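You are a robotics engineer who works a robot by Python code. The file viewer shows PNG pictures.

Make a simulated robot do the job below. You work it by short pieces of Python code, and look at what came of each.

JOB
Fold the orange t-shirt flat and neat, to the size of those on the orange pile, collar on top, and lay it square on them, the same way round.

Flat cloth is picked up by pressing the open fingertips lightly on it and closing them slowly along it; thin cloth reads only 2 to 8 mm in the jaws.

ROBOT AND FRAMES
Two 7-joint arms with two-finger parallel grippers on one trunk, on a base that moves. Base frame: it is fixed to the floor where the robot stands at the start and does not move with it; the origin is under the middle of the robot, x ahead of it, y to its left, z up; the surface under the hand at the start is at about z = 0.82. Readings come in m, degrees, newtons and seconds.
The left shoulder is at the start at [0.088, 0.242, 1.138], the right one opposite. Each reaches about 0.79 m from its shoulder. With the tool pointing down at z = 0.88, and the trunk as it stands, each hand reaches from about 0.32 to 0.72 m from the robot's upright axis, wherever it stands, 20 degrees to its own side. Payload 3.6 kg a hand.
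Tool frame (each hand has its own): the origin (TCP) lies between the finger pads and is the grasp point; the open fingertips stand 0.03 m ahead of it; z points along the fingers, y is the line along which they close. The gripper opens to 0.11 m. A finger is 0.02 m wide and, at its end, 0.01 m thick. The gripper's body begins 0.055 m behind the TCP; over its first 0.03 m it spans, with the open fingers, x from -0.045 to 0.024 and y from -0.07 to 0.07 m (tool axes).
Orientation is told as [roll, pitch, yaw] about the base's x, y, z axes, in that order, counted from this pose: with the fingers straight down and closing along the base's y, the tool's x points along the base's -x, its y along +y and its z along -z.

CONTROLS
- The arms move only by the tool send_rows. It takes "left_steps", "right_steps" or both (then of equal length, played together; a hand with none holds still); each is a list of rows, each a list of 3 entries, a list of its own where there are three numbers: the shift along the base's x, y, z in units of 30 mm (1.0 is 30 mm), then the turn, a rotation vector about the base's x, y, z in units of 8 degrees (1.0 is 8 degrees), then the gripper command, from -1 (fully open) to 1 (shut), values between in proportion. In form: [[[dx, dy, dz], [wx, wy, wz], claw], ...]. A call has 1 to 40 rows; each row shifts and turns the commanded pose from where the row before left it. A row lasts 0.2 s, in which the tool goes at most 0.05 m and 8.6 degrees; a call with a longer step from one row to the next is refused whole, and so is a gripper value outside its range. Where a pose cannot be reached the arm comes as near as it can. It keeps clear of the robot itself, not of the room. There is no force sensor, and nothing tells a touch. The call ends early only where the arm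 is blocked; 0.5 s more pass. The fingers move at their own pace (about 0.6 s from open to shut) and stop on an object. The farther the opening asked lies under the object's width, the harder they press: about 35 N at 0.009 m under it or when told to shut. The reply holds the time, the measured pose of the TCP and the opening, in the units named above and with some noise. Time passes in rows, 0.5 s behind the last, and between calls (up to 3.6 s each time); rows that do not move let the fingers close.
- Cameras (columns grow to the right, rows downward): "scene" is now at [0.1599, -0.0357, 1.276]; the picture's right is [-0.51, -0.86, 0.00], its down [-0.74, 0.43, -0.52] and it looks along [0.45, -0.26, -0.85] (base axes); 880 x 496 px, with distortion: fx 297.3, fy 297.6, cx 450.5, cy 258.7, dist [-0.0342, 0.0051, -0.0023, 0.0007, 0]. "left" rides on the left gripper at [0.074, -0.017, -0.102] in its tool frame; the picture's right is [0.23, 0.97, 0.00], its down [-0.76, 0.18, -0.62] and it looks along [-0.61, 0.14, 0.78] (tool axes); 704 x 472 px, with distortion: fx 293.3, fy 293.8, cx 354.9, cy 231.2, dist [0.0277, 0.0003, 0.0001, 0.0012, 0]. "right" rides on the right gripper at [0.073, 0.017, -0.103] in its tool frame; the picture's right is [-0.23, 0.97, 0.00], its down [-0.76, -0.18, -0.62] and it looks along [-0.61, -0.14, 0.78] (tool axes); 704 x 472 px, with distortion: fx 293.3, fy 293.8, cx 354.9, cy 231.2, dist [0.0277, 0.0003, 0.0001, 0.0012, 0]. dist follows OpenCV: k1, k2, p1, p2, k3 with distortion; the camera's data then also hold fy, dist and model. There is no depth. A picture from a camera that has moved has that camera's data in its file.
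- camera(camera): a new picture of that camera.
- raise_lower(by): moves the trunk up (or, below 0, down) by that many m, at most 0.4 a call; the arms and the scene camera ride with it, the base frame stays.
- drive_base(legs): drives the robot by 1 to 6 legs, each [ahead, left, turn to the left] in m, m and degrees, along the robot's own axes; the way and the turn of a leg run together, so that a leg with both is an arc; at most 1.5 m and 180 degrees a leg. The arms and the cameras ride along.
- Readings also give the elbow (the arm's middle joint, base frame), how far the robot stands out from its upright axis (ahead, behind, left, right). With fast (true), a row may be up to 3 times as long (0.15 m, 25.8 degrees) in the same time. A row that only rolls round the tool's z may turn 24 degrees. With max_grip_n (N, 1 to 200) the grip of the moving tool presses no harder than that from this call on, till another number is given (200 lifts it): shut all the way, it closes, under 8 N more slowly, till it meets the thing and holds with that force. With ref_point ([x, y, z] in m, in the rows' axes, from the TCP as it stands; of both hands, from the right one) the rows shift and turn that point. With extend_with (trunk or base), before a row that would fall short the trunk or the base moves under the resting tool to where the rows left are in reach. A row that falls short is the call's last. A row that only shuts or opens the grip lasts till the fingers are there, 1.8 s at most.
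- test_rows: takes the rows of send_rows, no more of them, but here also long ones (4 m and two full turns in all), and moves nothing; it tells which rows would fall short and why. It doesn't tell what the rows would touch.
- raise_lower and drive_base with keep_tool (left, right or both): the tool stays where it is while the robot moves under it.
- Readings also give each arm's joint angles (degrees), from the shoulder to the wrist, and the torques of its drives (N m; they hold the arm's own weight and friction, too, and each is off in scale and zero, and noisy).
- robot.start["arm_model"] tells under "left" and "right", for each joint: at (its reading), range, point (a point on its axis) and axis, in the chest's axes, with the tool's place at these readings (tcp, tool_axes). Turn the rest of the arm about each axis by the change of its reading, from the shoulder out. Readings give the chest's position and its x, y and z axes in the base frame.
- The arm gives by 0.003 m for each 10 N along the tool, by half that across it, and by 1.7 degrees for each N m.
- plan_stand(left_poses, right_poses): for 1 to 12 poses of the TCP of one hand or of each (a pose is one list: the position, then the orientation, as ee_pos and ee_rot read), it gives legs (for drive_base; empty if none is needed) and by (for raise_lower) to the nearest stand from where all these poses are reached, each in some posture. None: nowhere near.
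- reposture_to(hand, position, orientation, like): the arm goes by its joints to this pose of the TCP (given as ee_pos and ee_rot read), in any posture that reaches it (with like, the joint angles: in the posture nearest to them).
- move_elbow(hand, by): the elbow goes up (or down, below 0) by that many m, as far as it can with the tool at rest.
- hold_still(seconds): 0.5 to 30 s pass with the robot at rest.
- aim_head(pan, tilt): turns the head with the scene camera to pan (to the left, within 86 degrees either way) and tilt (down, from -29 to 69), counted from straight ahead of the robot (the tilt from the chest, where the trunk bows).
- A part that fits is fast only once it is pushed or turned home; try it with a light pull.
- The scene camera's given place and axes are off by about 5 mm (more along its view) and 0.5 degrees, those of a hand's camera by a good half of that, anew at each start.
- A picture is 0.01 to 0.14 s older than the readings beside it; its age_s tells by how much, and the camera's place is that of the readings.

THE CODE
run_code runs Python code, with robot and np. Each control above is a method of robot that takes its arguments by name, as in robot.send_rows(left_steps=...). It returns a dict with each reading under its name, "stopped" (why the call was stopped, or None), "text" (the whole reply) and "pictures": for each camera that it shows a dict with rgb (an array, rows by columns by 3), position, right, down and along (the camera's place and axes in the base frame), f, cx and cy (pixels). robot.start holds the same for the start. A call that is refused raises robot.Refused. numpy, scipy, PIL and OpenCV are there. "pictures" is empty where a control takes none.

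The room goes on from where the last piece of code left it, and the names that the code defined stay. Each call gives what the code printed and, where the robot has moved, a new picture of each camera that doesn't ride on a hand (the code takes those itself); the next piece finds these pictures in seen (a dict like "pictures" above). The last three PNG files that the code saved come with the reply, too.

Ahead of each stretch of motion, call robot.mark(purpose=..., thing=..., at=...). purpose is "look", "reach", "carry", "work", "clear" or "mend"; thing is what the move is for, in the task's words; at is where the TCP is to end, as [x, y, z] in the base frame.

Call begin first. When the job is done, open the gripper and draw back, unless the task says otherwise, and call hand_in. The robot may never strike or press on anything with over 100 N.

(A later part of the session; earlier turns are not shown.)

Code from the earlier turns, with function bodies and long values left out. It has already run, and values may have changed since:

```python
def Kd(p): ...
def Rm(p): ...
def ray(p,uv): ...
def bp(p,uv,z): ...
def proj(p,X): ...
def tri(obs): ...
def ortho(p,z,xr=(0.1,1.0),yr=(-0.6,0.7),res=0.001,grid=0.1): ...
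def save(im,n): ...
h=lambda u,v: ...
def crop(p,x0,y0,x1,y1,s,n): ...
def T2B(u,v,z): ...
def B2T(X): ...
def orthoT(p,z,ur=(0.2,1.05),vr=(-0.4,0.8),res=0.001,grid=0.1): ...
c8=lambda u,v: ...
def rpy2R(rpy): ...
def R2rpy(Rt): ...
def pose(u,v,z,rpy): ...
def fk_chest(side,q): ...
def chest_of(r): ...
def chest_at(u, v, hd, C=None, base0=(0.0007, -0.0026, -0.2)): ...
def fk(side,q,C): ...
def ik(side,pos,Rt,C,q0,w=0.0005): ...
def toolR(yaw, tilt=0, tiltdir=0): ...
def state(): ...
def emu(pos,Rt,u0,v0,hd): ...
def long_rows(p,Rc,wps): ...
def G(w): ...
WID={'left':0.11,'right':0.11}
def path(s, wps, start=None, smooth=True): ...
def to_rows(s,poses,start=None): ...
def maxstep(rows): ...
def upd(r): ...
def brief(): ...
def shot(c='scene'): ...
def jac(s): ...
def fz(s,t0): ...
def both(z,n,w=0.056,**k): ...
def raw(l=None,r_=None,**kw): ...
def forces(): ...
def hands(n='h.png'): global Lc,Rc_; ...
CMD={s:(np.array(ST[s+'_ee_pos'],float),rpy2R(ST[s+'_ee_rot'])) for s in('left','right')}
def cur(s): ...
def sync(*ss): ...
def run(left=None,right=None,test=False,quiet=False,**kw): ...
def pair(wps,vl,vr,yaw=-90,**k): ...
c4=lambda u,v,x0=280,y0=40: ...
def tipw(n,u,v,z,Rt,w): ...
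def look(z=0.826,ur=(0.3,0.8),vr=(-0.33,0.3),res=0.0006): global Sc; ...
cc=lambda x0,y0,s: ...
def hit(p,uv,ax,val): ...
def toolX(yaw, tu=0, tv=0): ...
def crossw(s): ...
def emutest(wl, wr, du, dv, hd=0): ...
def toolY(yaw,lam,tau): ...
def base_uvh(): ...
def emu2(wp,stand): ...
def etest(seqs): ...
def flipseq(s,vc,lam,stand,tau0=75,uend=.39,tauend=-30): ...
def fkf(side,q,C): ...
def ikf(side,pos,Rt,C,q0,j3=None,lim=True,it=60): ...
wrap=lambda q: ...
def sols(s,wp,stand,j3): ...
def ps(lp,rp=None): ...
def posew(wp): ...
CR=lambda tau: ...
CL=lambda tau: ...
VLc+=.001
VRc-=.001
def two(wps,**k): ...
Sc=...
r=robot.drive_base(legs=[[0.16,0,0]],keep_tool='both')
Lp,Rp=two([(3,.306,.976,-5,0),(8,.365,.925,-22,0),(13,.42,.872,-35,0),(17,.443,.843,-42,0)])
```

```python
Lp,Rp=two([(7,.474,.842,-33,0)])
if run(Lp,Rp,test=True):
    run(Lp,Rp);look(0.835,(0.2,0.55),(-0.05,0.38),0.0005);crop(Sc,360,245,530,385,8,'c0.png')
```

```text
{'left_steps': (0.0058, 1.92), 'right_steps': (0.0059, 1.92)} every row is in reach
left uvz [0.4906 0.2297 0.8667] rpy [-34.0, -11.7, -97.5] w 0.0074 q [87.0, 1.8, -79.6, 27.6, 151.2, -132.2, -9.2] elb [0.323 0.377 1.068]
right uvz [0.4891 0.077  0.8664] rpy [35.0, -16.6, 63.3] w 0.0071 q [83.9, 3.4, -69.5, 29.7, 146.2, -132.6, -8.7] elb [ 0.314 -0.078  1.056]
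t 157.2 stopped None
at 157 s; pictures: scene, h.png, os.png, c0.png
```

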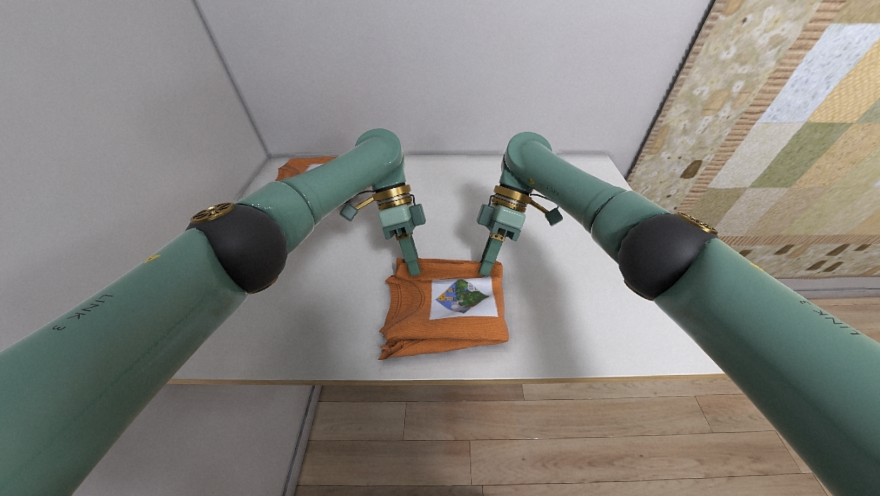

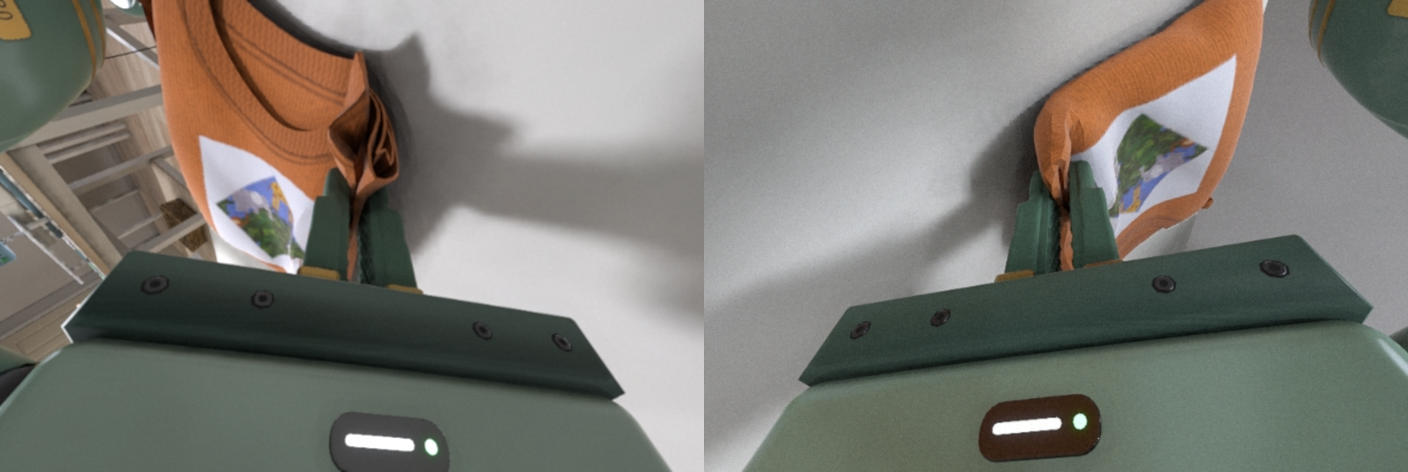

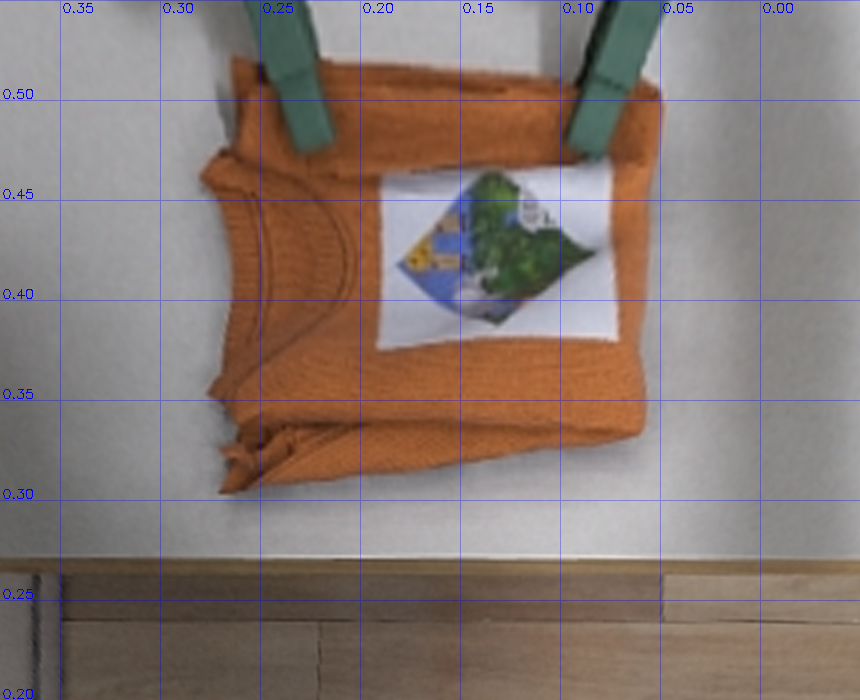

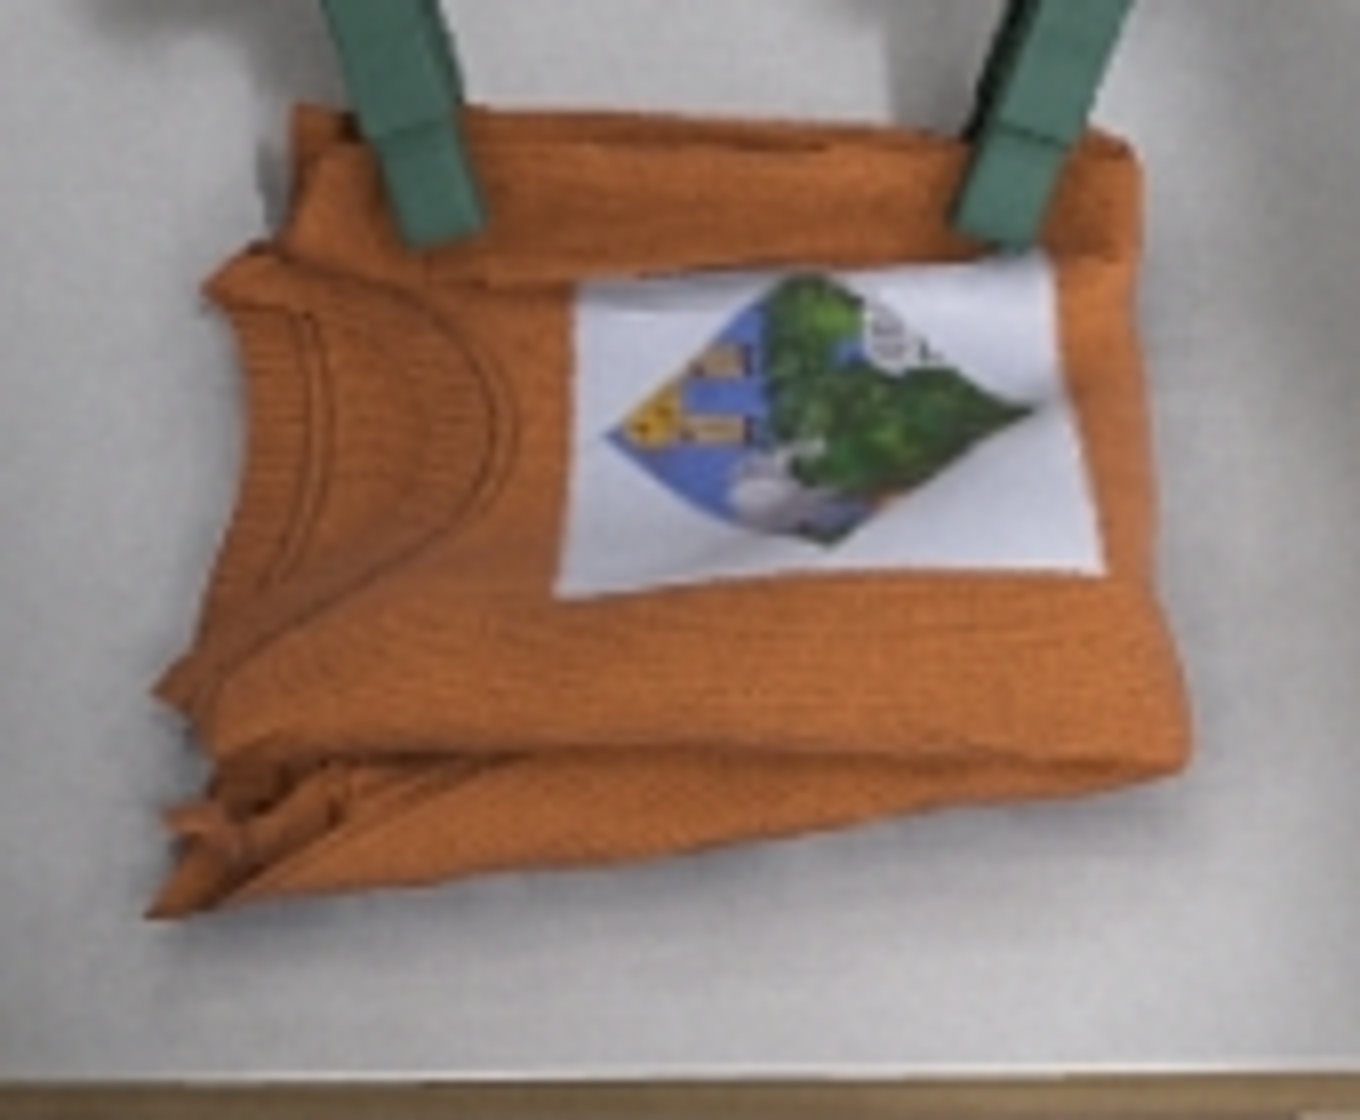

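```python
s8=cc(360,245,8)
for k,o in {'print near-collar':[(Sc,s8(555,598)),(Lc,(199,135))],'print near-spine':[(Sc,s8(1103,574)),(Rc_,(532,53))],'diamond right':[(Sc,s8(1035,410)),(Rc_,(440,113))],'diamond near':[(Sc,s8(832,548)),(Rc_,(503,149))],'diamond left':[(Sc,s8(603,437)),(Lc,(272,177))],'diamond near L':[(Sc,s8(832,548)),(Lc,(216,203))],'collar far':[(Sc,s8(203,290)),(Lc,(360,52))]}.items():
    X,e=tri(o);print(k,B2T(X).round(4),e)
crop(Lc,140,0,420,280,4,'c0.png');crop(Rc_,300,0,580,280,4,'c1.png')
```

```text
print near-collar [0.3633 0.191  0.8541] [np.float64(0.0011), np.float64(0.0011)]
print near-spine [0.3655 0.0736 0.8565] [np.float64(0.0023), np.float64(0.0023)]
diamond right [0.4154 0.082  0.8443] [np.float64(0.0023), np.float64(0.0023)]
diamond near [0.3711 0.1312 0.8594] [np.float64(0.0014), np.float64(0.0014)]
diamond left [0.4135 0.1825 0.8396] [np.float64(0.0009), np.float64(0.0009)]
diamond near L [0.3716 0.1333 0.858 ] [np.float64(0.0017), np.float64(0.0017)]
collar far [0.4582 0.2797 0.838 ] [np.float64(0.0007), np.float64(0.0007)]
at 157 s; pictures: c0.png, c1.png
```

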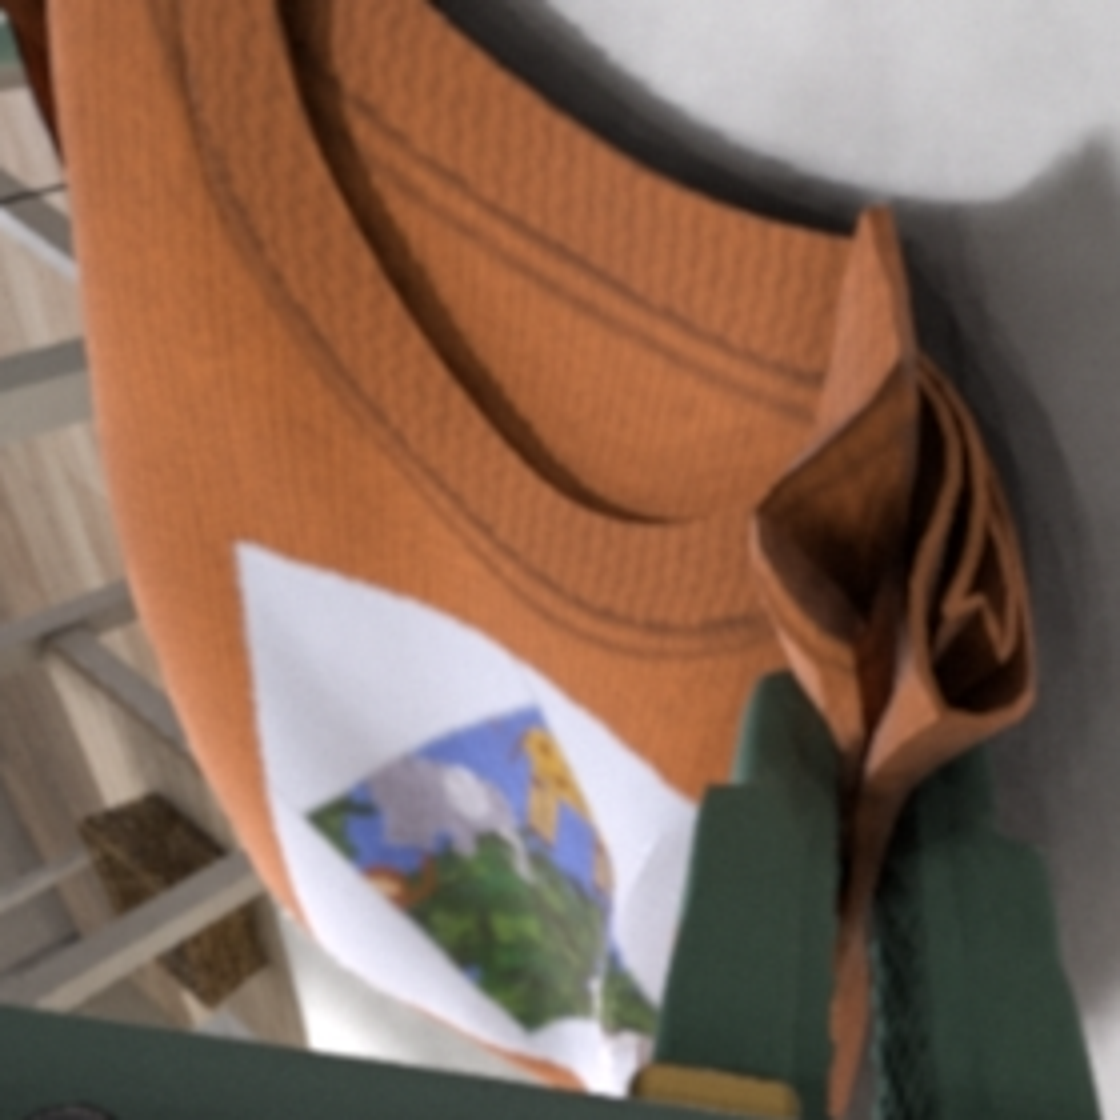

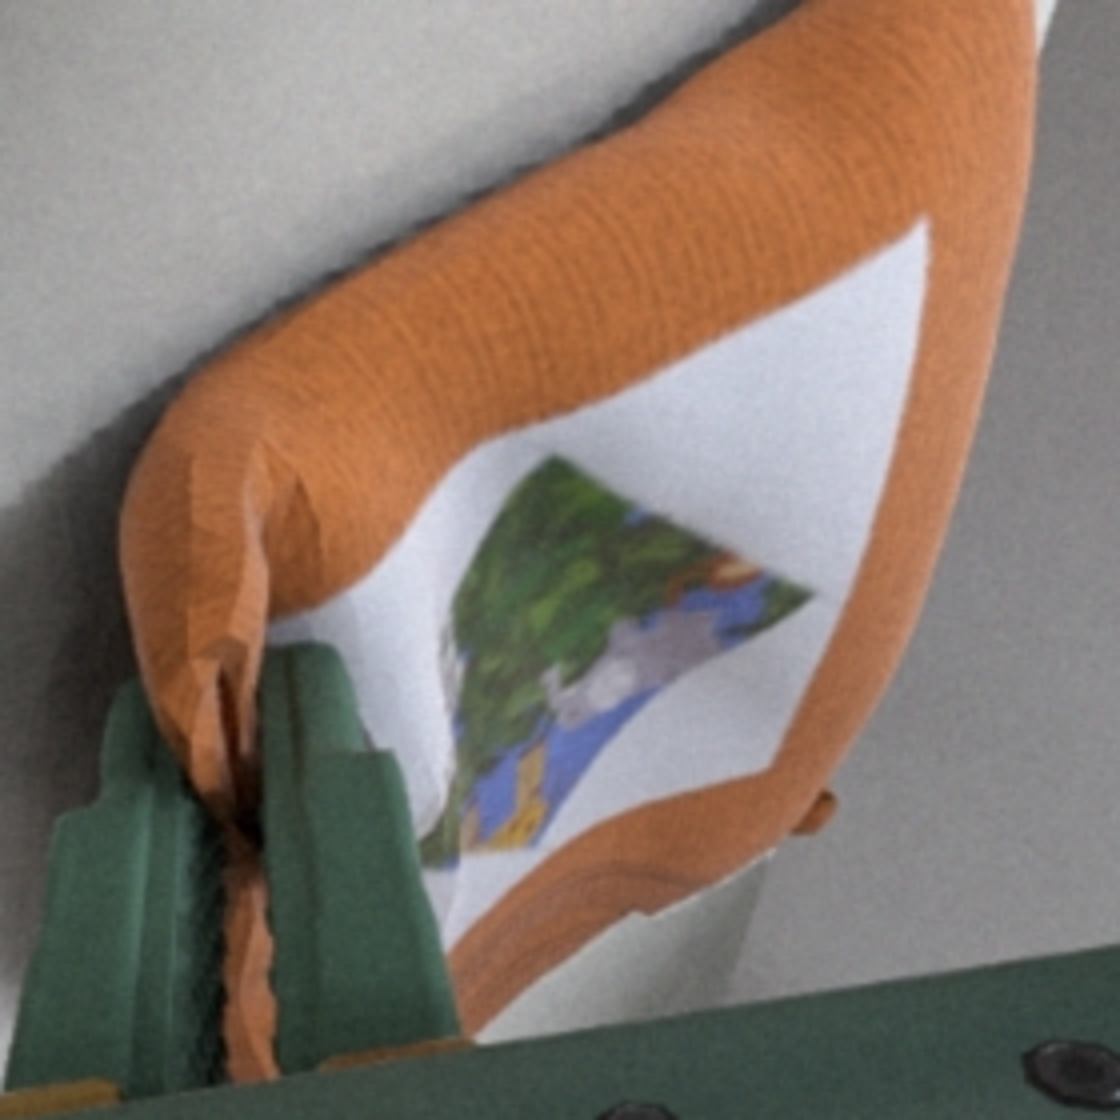

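```python
robot.mark(purpose="clear",thing="folded orange t-shirt",at=list(map(float,T2B(.47,.229,.93))))
Lp,Rp=two([(2,.476,.843,-33,.024),(6,.503,.868,-22,.024),(11,.47,.905,-5,.02)])
if run(Lp,Rp,test=True):
    run(Lp,Rp);look(0.84,(0.2,0.58),(-0.05,0.38),0.0005);crop(Sc,360,235,530,375,8,'c0.png')
```

```text
{'left_steps': (0.0157, 4.52), 'right_steps': (0.0156, 4.52)} every row is in reach
left uvz [0.4724 0.2298 0.9337] rpy [-4.9, -14.2, -104.0] w 0.02 q [88.2, 24.9, -74.5, 84.1, 123.4, -108.0, 3.6] elb [0.31  0.502 1.081]
right uvz [0.4725 0.0767 0.934 ] rpy [5.4, -19.8, 72.6] w 0.0197 q [82.6, 25.1, -66.6, 83.9, 122.3, -109.0, 0.3] elb [ 0.293 -0.195  1.057]
t 164.9 stopped None
at 165 s; pictures: scene, h.png, os.png, c0.png
```

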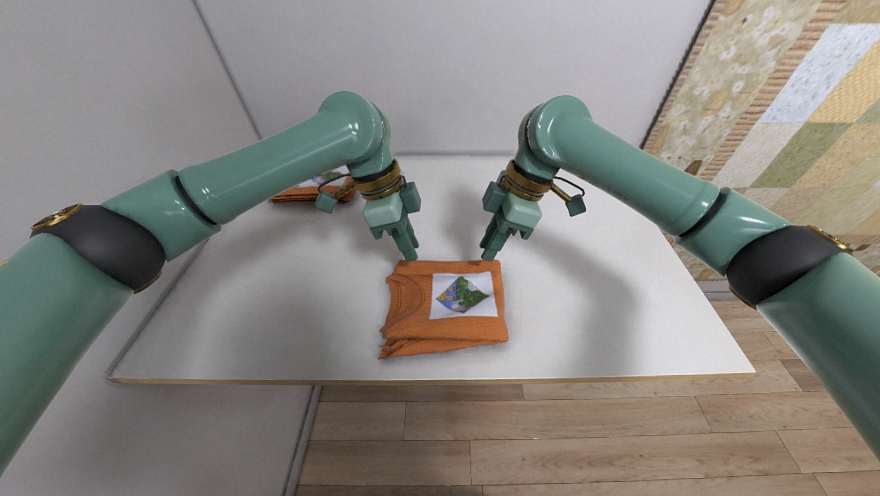

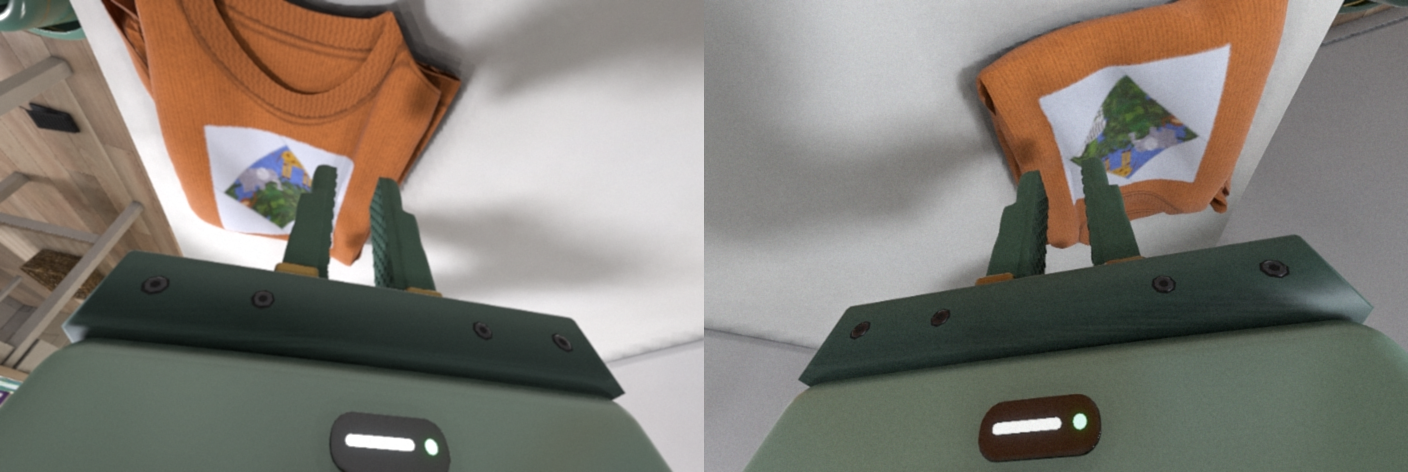

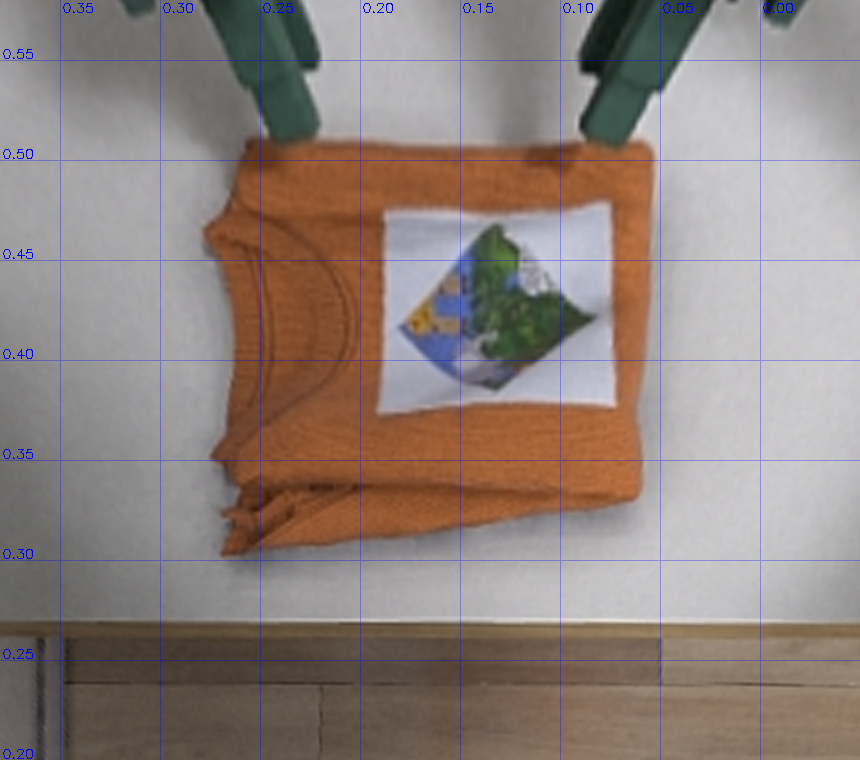

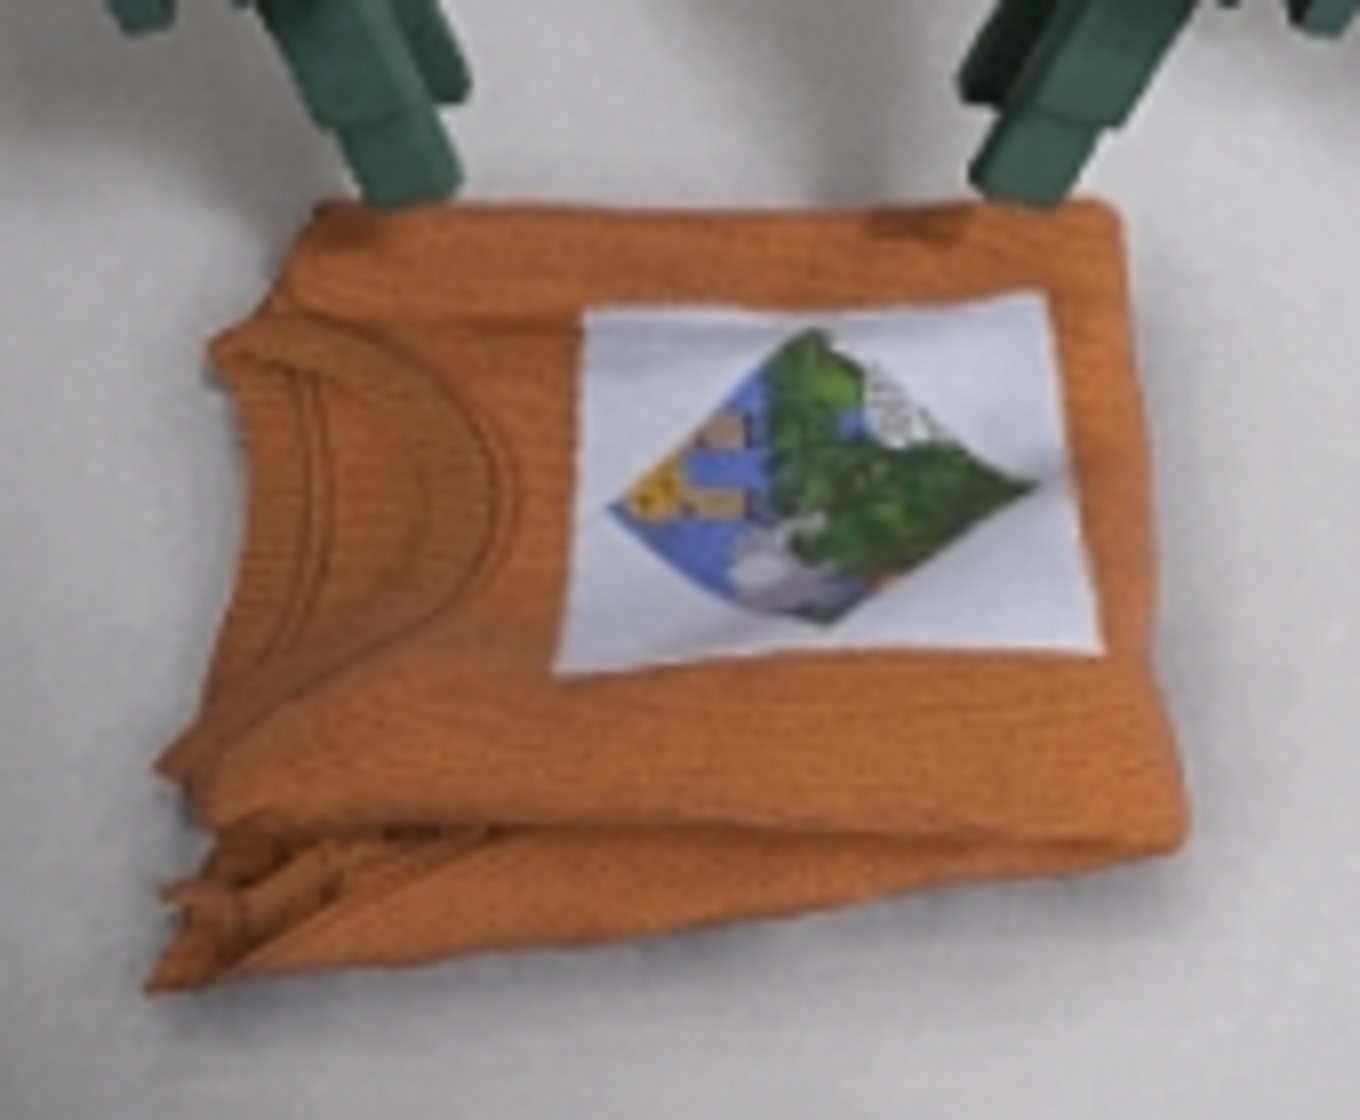

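```python
robot.mark(purpose="mend",thing="folded orange t-shirt: tuck in the jutting hem corner",at=list(map(float,T2B(.345,.235,.857))))
Lp=path('left',[tipw(9,.345,.238,.885,toolY(-90,-6,6),.095)])
Rp=path('right',[tipw(9,.405,.10,.885,toolY(-270,20,0),0)])
if run(Lp,Rp,test=True):
    run(Lp,Rp);look(0.84,(0.2,0.58),(-0.05,0.38),0.0005);crop(Lc,170,40,520,290,4,'c0.png')
    save(orthoT(Lc,0.83,(0.26,0.54),(0.03,0.33),0.0003,0.02),'oh.png')
```

```text
{'left_steps': (0.022, 2.26), 'right_steps': (0.0119, 0.83)} every row is in reach
left uvz [0.3413 0.2406 0.9145] rpy [6.2, -6.0, -106.0] w 0.095 q [89.4, 34.3, -84.9, 124.0, 109.1, -106.7, 33.2] elb [0.29  0.548 1.087]
right uvz [0.4056 0.0896 0.9126] rpy [0.2, -19.9, 74.4] w 0.0 q [77.1, 31.2, -68.4, 105.4, 111.7, -102.2, 9.9] elb [ 0.271 -0.225  1.035]
t 167.2 stopped None
at 167 s; pictures: scene, os.png, c0.png, oh.png
```

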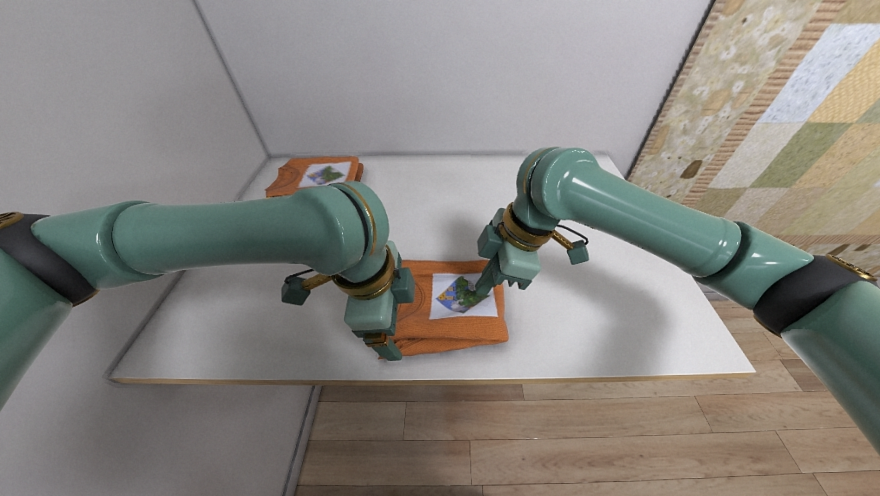

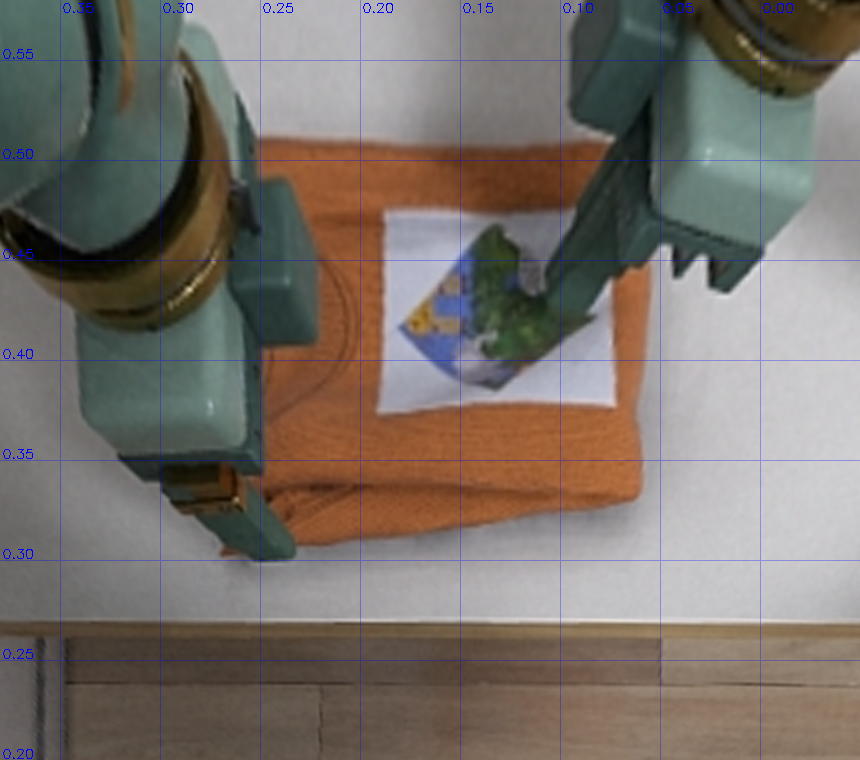

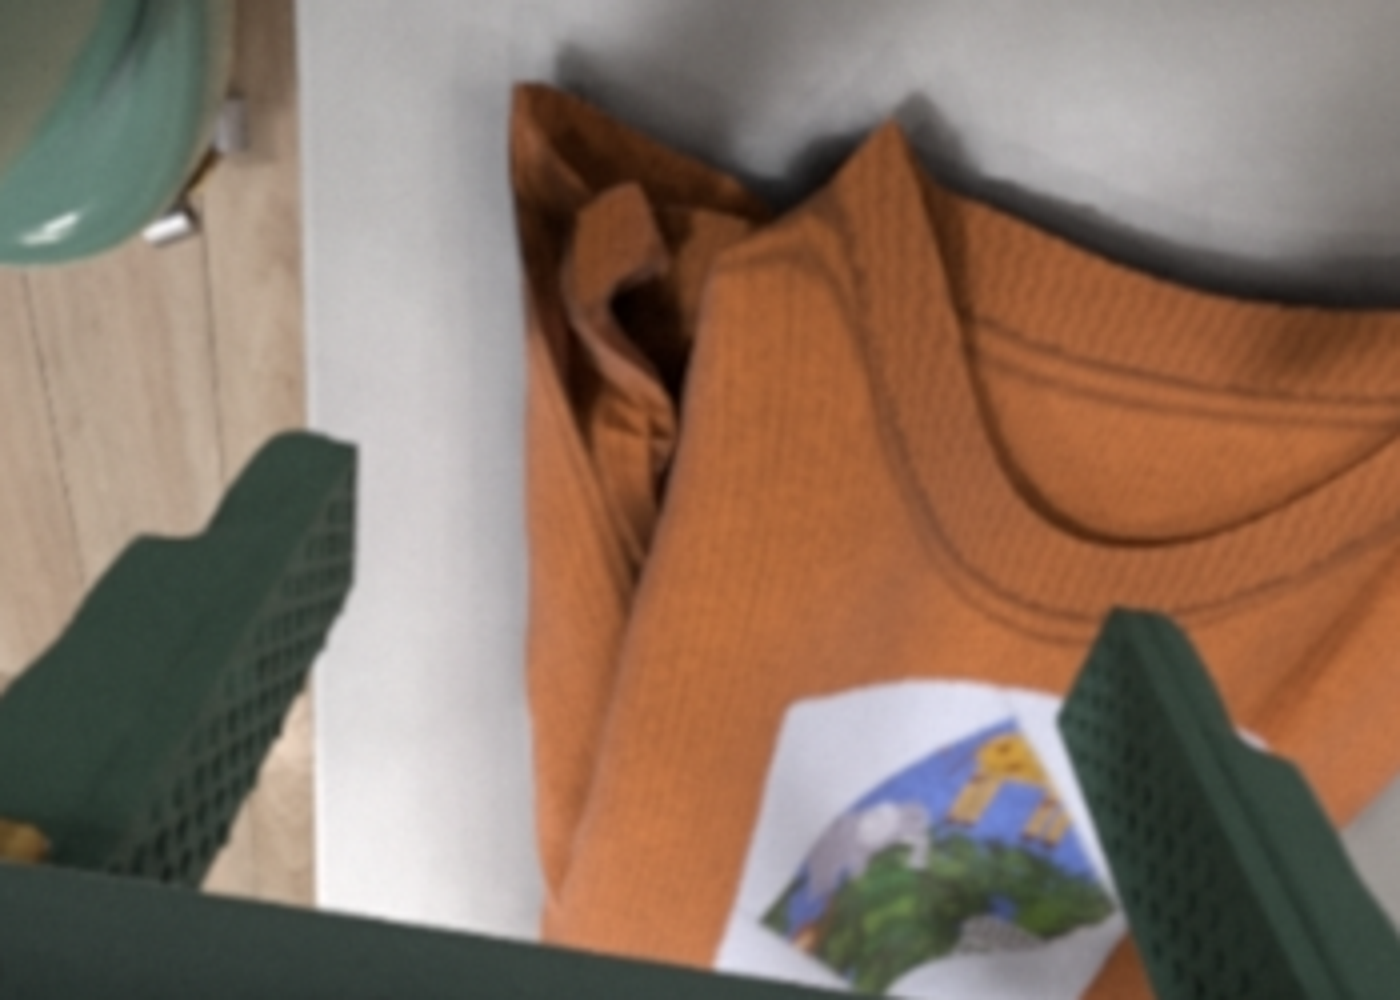

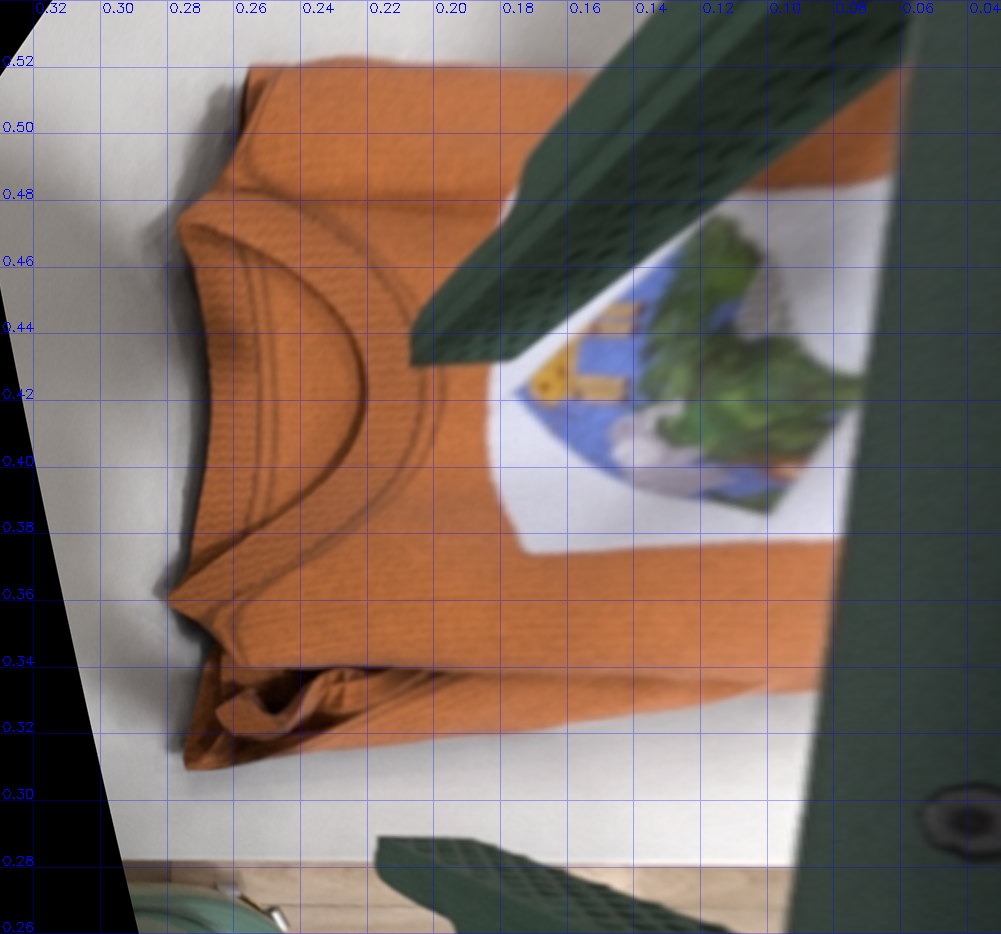

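```python
import inspect
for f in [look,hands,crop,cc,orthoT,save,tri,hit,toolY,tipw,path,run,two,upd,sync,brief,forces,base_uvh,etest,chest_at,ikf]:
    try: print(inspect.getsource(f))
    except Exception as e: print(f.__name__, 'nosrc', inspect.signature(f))
look(0.835,(0.25,0.60),(0.0,0.35),0.0005)
brief()
```

```text
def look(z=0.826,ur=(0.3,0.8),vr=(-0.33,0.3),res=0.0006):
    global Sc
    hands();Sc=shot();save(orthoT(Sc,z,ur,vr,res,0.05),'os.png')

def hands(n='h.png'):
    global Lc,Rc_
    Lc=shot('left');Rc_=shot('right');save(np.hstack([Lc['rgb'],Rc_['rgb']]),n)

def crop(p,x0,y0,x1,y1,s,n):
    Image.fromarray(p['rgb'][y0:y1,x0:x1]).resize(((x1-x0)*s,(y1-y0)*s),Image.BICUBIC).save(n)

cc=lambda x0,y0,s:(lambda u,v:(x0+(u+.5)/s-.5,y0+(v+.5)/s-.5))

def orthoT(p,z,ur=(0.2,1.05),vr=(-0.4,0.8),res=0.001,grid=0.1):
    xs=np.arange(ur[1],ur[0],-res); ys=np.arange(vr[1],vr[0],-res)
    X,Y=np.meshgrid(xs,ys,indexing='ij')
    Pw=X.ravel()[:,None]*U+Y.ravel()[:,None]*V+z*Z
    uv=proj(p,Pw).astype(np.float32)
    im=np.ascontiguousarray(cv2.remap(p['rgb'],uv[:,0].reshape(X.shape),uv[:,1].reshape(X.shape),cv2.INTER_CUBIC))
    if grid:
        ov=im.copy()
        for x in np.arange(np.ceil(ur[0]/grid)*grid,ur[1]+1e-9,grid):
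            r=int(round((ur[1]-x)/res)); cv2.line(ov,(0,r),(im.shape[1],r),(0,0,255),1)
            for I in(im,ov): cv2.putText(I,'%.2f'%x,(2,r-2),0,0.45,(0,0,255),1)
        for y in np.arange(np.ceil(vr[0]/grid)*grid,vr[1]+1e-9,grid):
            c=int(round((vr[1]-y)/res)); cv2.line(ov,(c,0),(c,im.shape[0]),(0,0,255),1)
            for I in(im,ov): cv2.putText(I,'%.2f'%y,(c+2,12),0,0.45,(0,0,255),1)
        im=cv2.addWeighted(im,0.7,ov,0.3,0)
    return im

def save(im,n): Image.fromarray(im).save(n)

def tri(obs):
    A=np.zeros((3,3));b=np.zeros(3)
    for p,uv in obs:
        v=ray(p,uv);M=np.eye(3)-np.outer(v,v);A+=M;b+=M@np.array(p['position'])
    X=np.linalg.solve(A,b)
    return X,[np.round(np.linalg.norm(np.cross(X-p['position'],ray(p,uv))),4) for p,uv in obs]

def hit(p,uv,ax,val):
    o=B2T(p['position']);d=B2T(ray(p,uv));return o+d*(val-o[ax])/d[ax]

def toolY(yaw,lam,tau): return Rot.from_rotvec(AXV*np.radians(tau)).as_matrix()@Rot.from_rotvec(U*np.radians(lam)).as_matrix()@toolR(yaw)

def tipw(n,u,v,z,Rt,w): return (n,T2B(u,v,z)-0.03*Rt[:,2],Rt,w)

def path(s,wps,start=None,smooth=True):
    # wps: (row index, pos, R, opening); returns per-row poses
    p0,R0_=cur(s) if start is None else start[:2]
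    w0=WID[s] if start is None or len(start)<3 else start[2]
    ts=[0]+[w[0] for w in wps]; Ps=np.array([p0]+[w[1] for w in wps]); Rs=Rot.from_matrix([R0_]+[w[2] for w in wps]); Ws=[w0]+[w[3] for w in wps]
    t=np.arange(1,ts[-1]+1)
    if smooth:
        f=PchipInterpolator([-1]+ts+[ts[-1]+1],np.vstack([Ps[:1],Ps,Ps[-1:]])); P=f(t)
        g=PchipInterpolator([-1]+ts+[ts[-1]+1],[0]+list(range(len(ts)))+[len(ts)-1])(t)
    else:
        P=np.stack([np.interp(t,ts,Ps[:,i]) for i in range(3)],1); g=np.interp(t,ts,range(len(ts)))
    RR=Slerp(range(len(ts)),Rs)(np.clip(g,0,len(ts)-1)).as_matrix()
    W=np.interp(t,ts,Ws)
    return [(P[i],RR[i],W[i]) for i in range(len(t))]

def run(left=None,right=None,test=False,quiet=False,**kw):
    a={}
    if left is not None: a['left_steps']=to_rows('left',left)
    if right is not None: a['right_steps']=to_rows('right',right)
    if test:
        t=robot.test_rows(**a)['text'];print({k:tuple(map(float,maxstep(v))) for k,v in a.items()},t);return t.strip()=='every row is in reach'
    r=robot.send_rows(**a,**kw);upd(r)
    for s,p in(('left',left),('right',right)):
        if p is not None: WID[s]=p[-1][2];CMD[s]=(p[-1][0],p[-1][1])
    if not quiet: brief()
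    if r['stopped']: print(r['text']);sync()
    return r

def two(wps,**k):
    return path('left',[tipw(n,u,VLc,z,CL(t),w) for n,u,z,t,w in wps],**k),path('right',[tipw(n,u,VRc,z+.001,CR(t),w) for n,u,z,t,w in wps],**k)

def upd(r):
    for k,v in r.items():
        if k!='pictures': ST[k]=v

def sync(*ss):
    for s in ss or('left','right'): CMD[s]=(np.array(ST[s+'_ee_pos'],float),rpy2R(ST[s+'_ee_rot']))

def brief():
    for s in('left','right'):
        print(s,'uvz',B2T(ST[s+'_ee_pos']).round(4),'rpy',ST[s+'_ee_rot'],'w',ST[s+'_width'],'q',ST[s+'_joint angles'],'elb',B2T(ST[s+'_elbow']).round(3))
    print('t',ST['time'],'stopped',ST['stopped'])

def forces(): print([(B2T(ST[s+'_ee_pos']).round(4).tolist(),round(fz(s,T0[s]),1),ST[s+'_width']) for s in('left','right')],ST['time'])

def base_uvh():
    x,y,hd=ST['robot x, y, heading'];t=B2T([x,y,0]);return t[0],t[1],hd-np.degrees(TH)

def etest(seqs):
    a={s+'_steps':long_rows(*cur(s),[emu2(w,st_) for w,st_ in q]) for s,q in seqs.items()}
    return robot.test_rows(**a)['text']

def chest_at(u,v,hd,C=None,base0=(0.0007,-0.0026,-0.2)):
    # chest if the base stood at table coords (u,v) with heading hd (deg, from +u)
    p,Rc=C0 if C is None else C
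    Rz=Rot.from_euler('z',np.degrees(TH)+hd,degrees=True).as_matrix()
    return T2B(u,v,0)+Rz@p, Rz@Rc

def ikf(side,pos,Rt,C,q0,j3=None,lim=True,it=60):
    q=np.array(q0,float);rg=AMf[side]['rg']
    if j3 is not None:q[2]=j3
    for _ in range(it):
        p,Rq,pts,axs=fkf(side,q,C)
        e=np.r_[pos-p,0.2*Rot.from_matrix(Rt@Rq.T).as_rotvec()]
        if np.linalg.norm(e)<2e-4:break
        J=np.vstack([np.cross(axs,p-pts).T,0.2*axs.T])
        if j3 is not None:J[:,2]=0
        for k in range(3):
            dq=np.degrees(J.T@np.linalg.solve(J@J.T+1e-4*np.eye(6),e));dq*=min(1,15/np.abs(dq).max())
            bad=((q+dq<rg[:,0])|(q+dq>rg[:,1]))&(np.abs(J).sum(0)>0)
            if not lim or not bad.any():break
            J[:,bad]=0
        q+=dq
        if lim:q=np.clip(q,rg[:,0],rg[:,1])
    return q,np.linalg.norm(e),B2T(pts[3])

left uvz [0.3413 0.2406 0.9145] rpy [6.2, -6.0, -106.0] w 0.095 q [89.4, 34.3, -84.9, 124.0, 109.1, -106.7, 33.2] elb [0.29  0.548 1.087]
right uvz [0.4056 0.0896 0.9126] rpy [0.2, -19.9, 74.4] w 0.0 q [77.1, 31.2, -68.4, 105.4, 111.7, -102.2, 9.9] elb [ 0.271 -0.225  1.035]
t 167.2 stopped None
at 167 s; pictures: h.png, os.png
```

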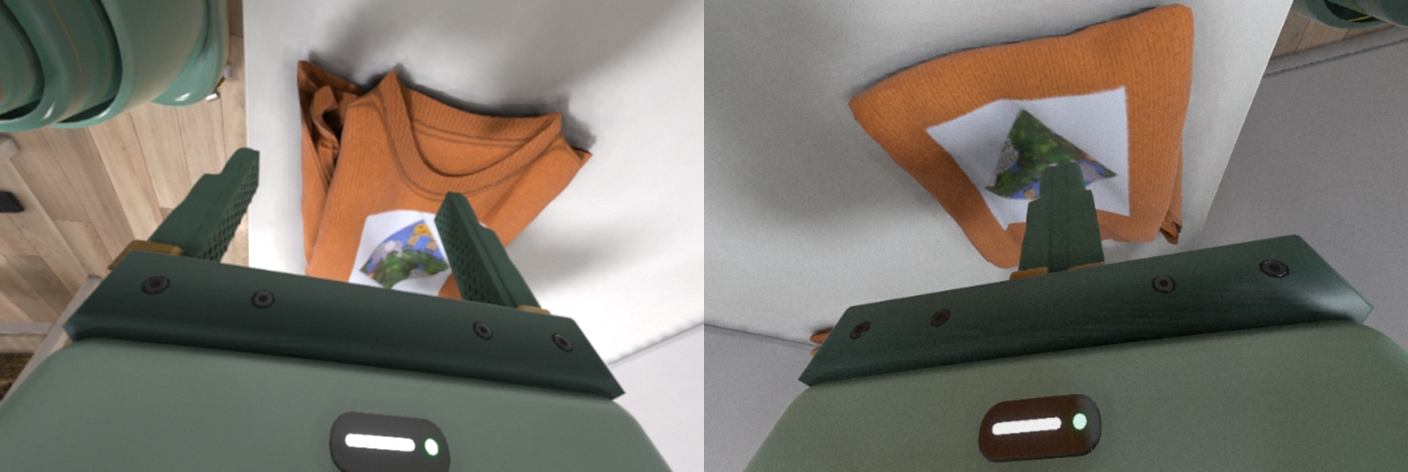

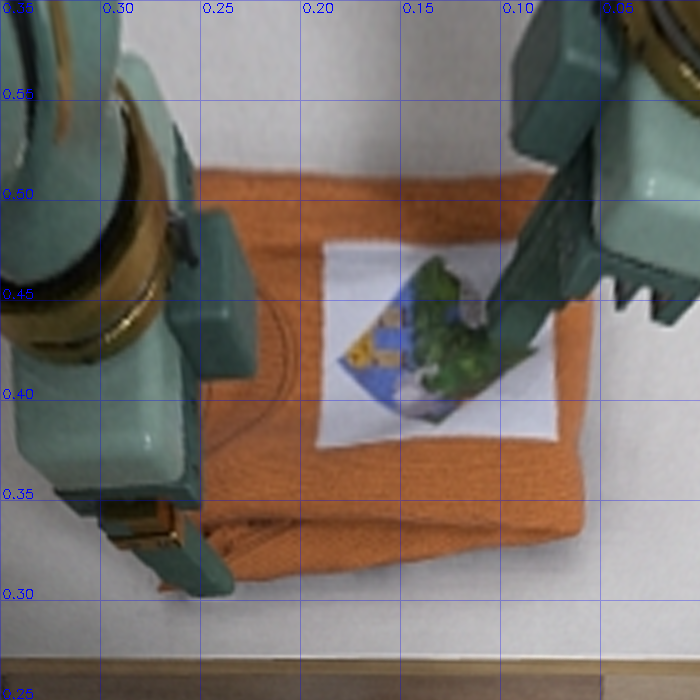

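```python
crop(Lc,270,40,450,290,5,'c1.png')
save(orthoT(Lc,0.83,(0.27,0.54),(0.10,0.33),0.0003,0.02),'ol.png')
save(Sc['rgb'],'sc.png')
print(CMD,WID)
```

```text
{'left': (array([0.39364132, 0.14168929, 0.91467221]), array([[ 0.27463527,  0.95881399,  0.07246518],
       [ 0.95591247, -0.26410137, -0.12838152],
       [-0.10395585,  0.10452846, -0.9890738 ]])), 'right': (array([ 0.41428948, -0.02103289,  0.91319078]), array([[-2.49541124e-01, -9.64095404e-01,  9.08255414e-02],
       [-9.05953337e-01,  2.65556117e-01,  3.29740048e-01],
       [-3.42020143e-01, -3.05311332e-16, -9.39692621e-01]]))} {'left': np.float64(0.095), 'right': np.float64(0.0)}
at 167 s; pictures: c1.png, ol.png, sc.png
```

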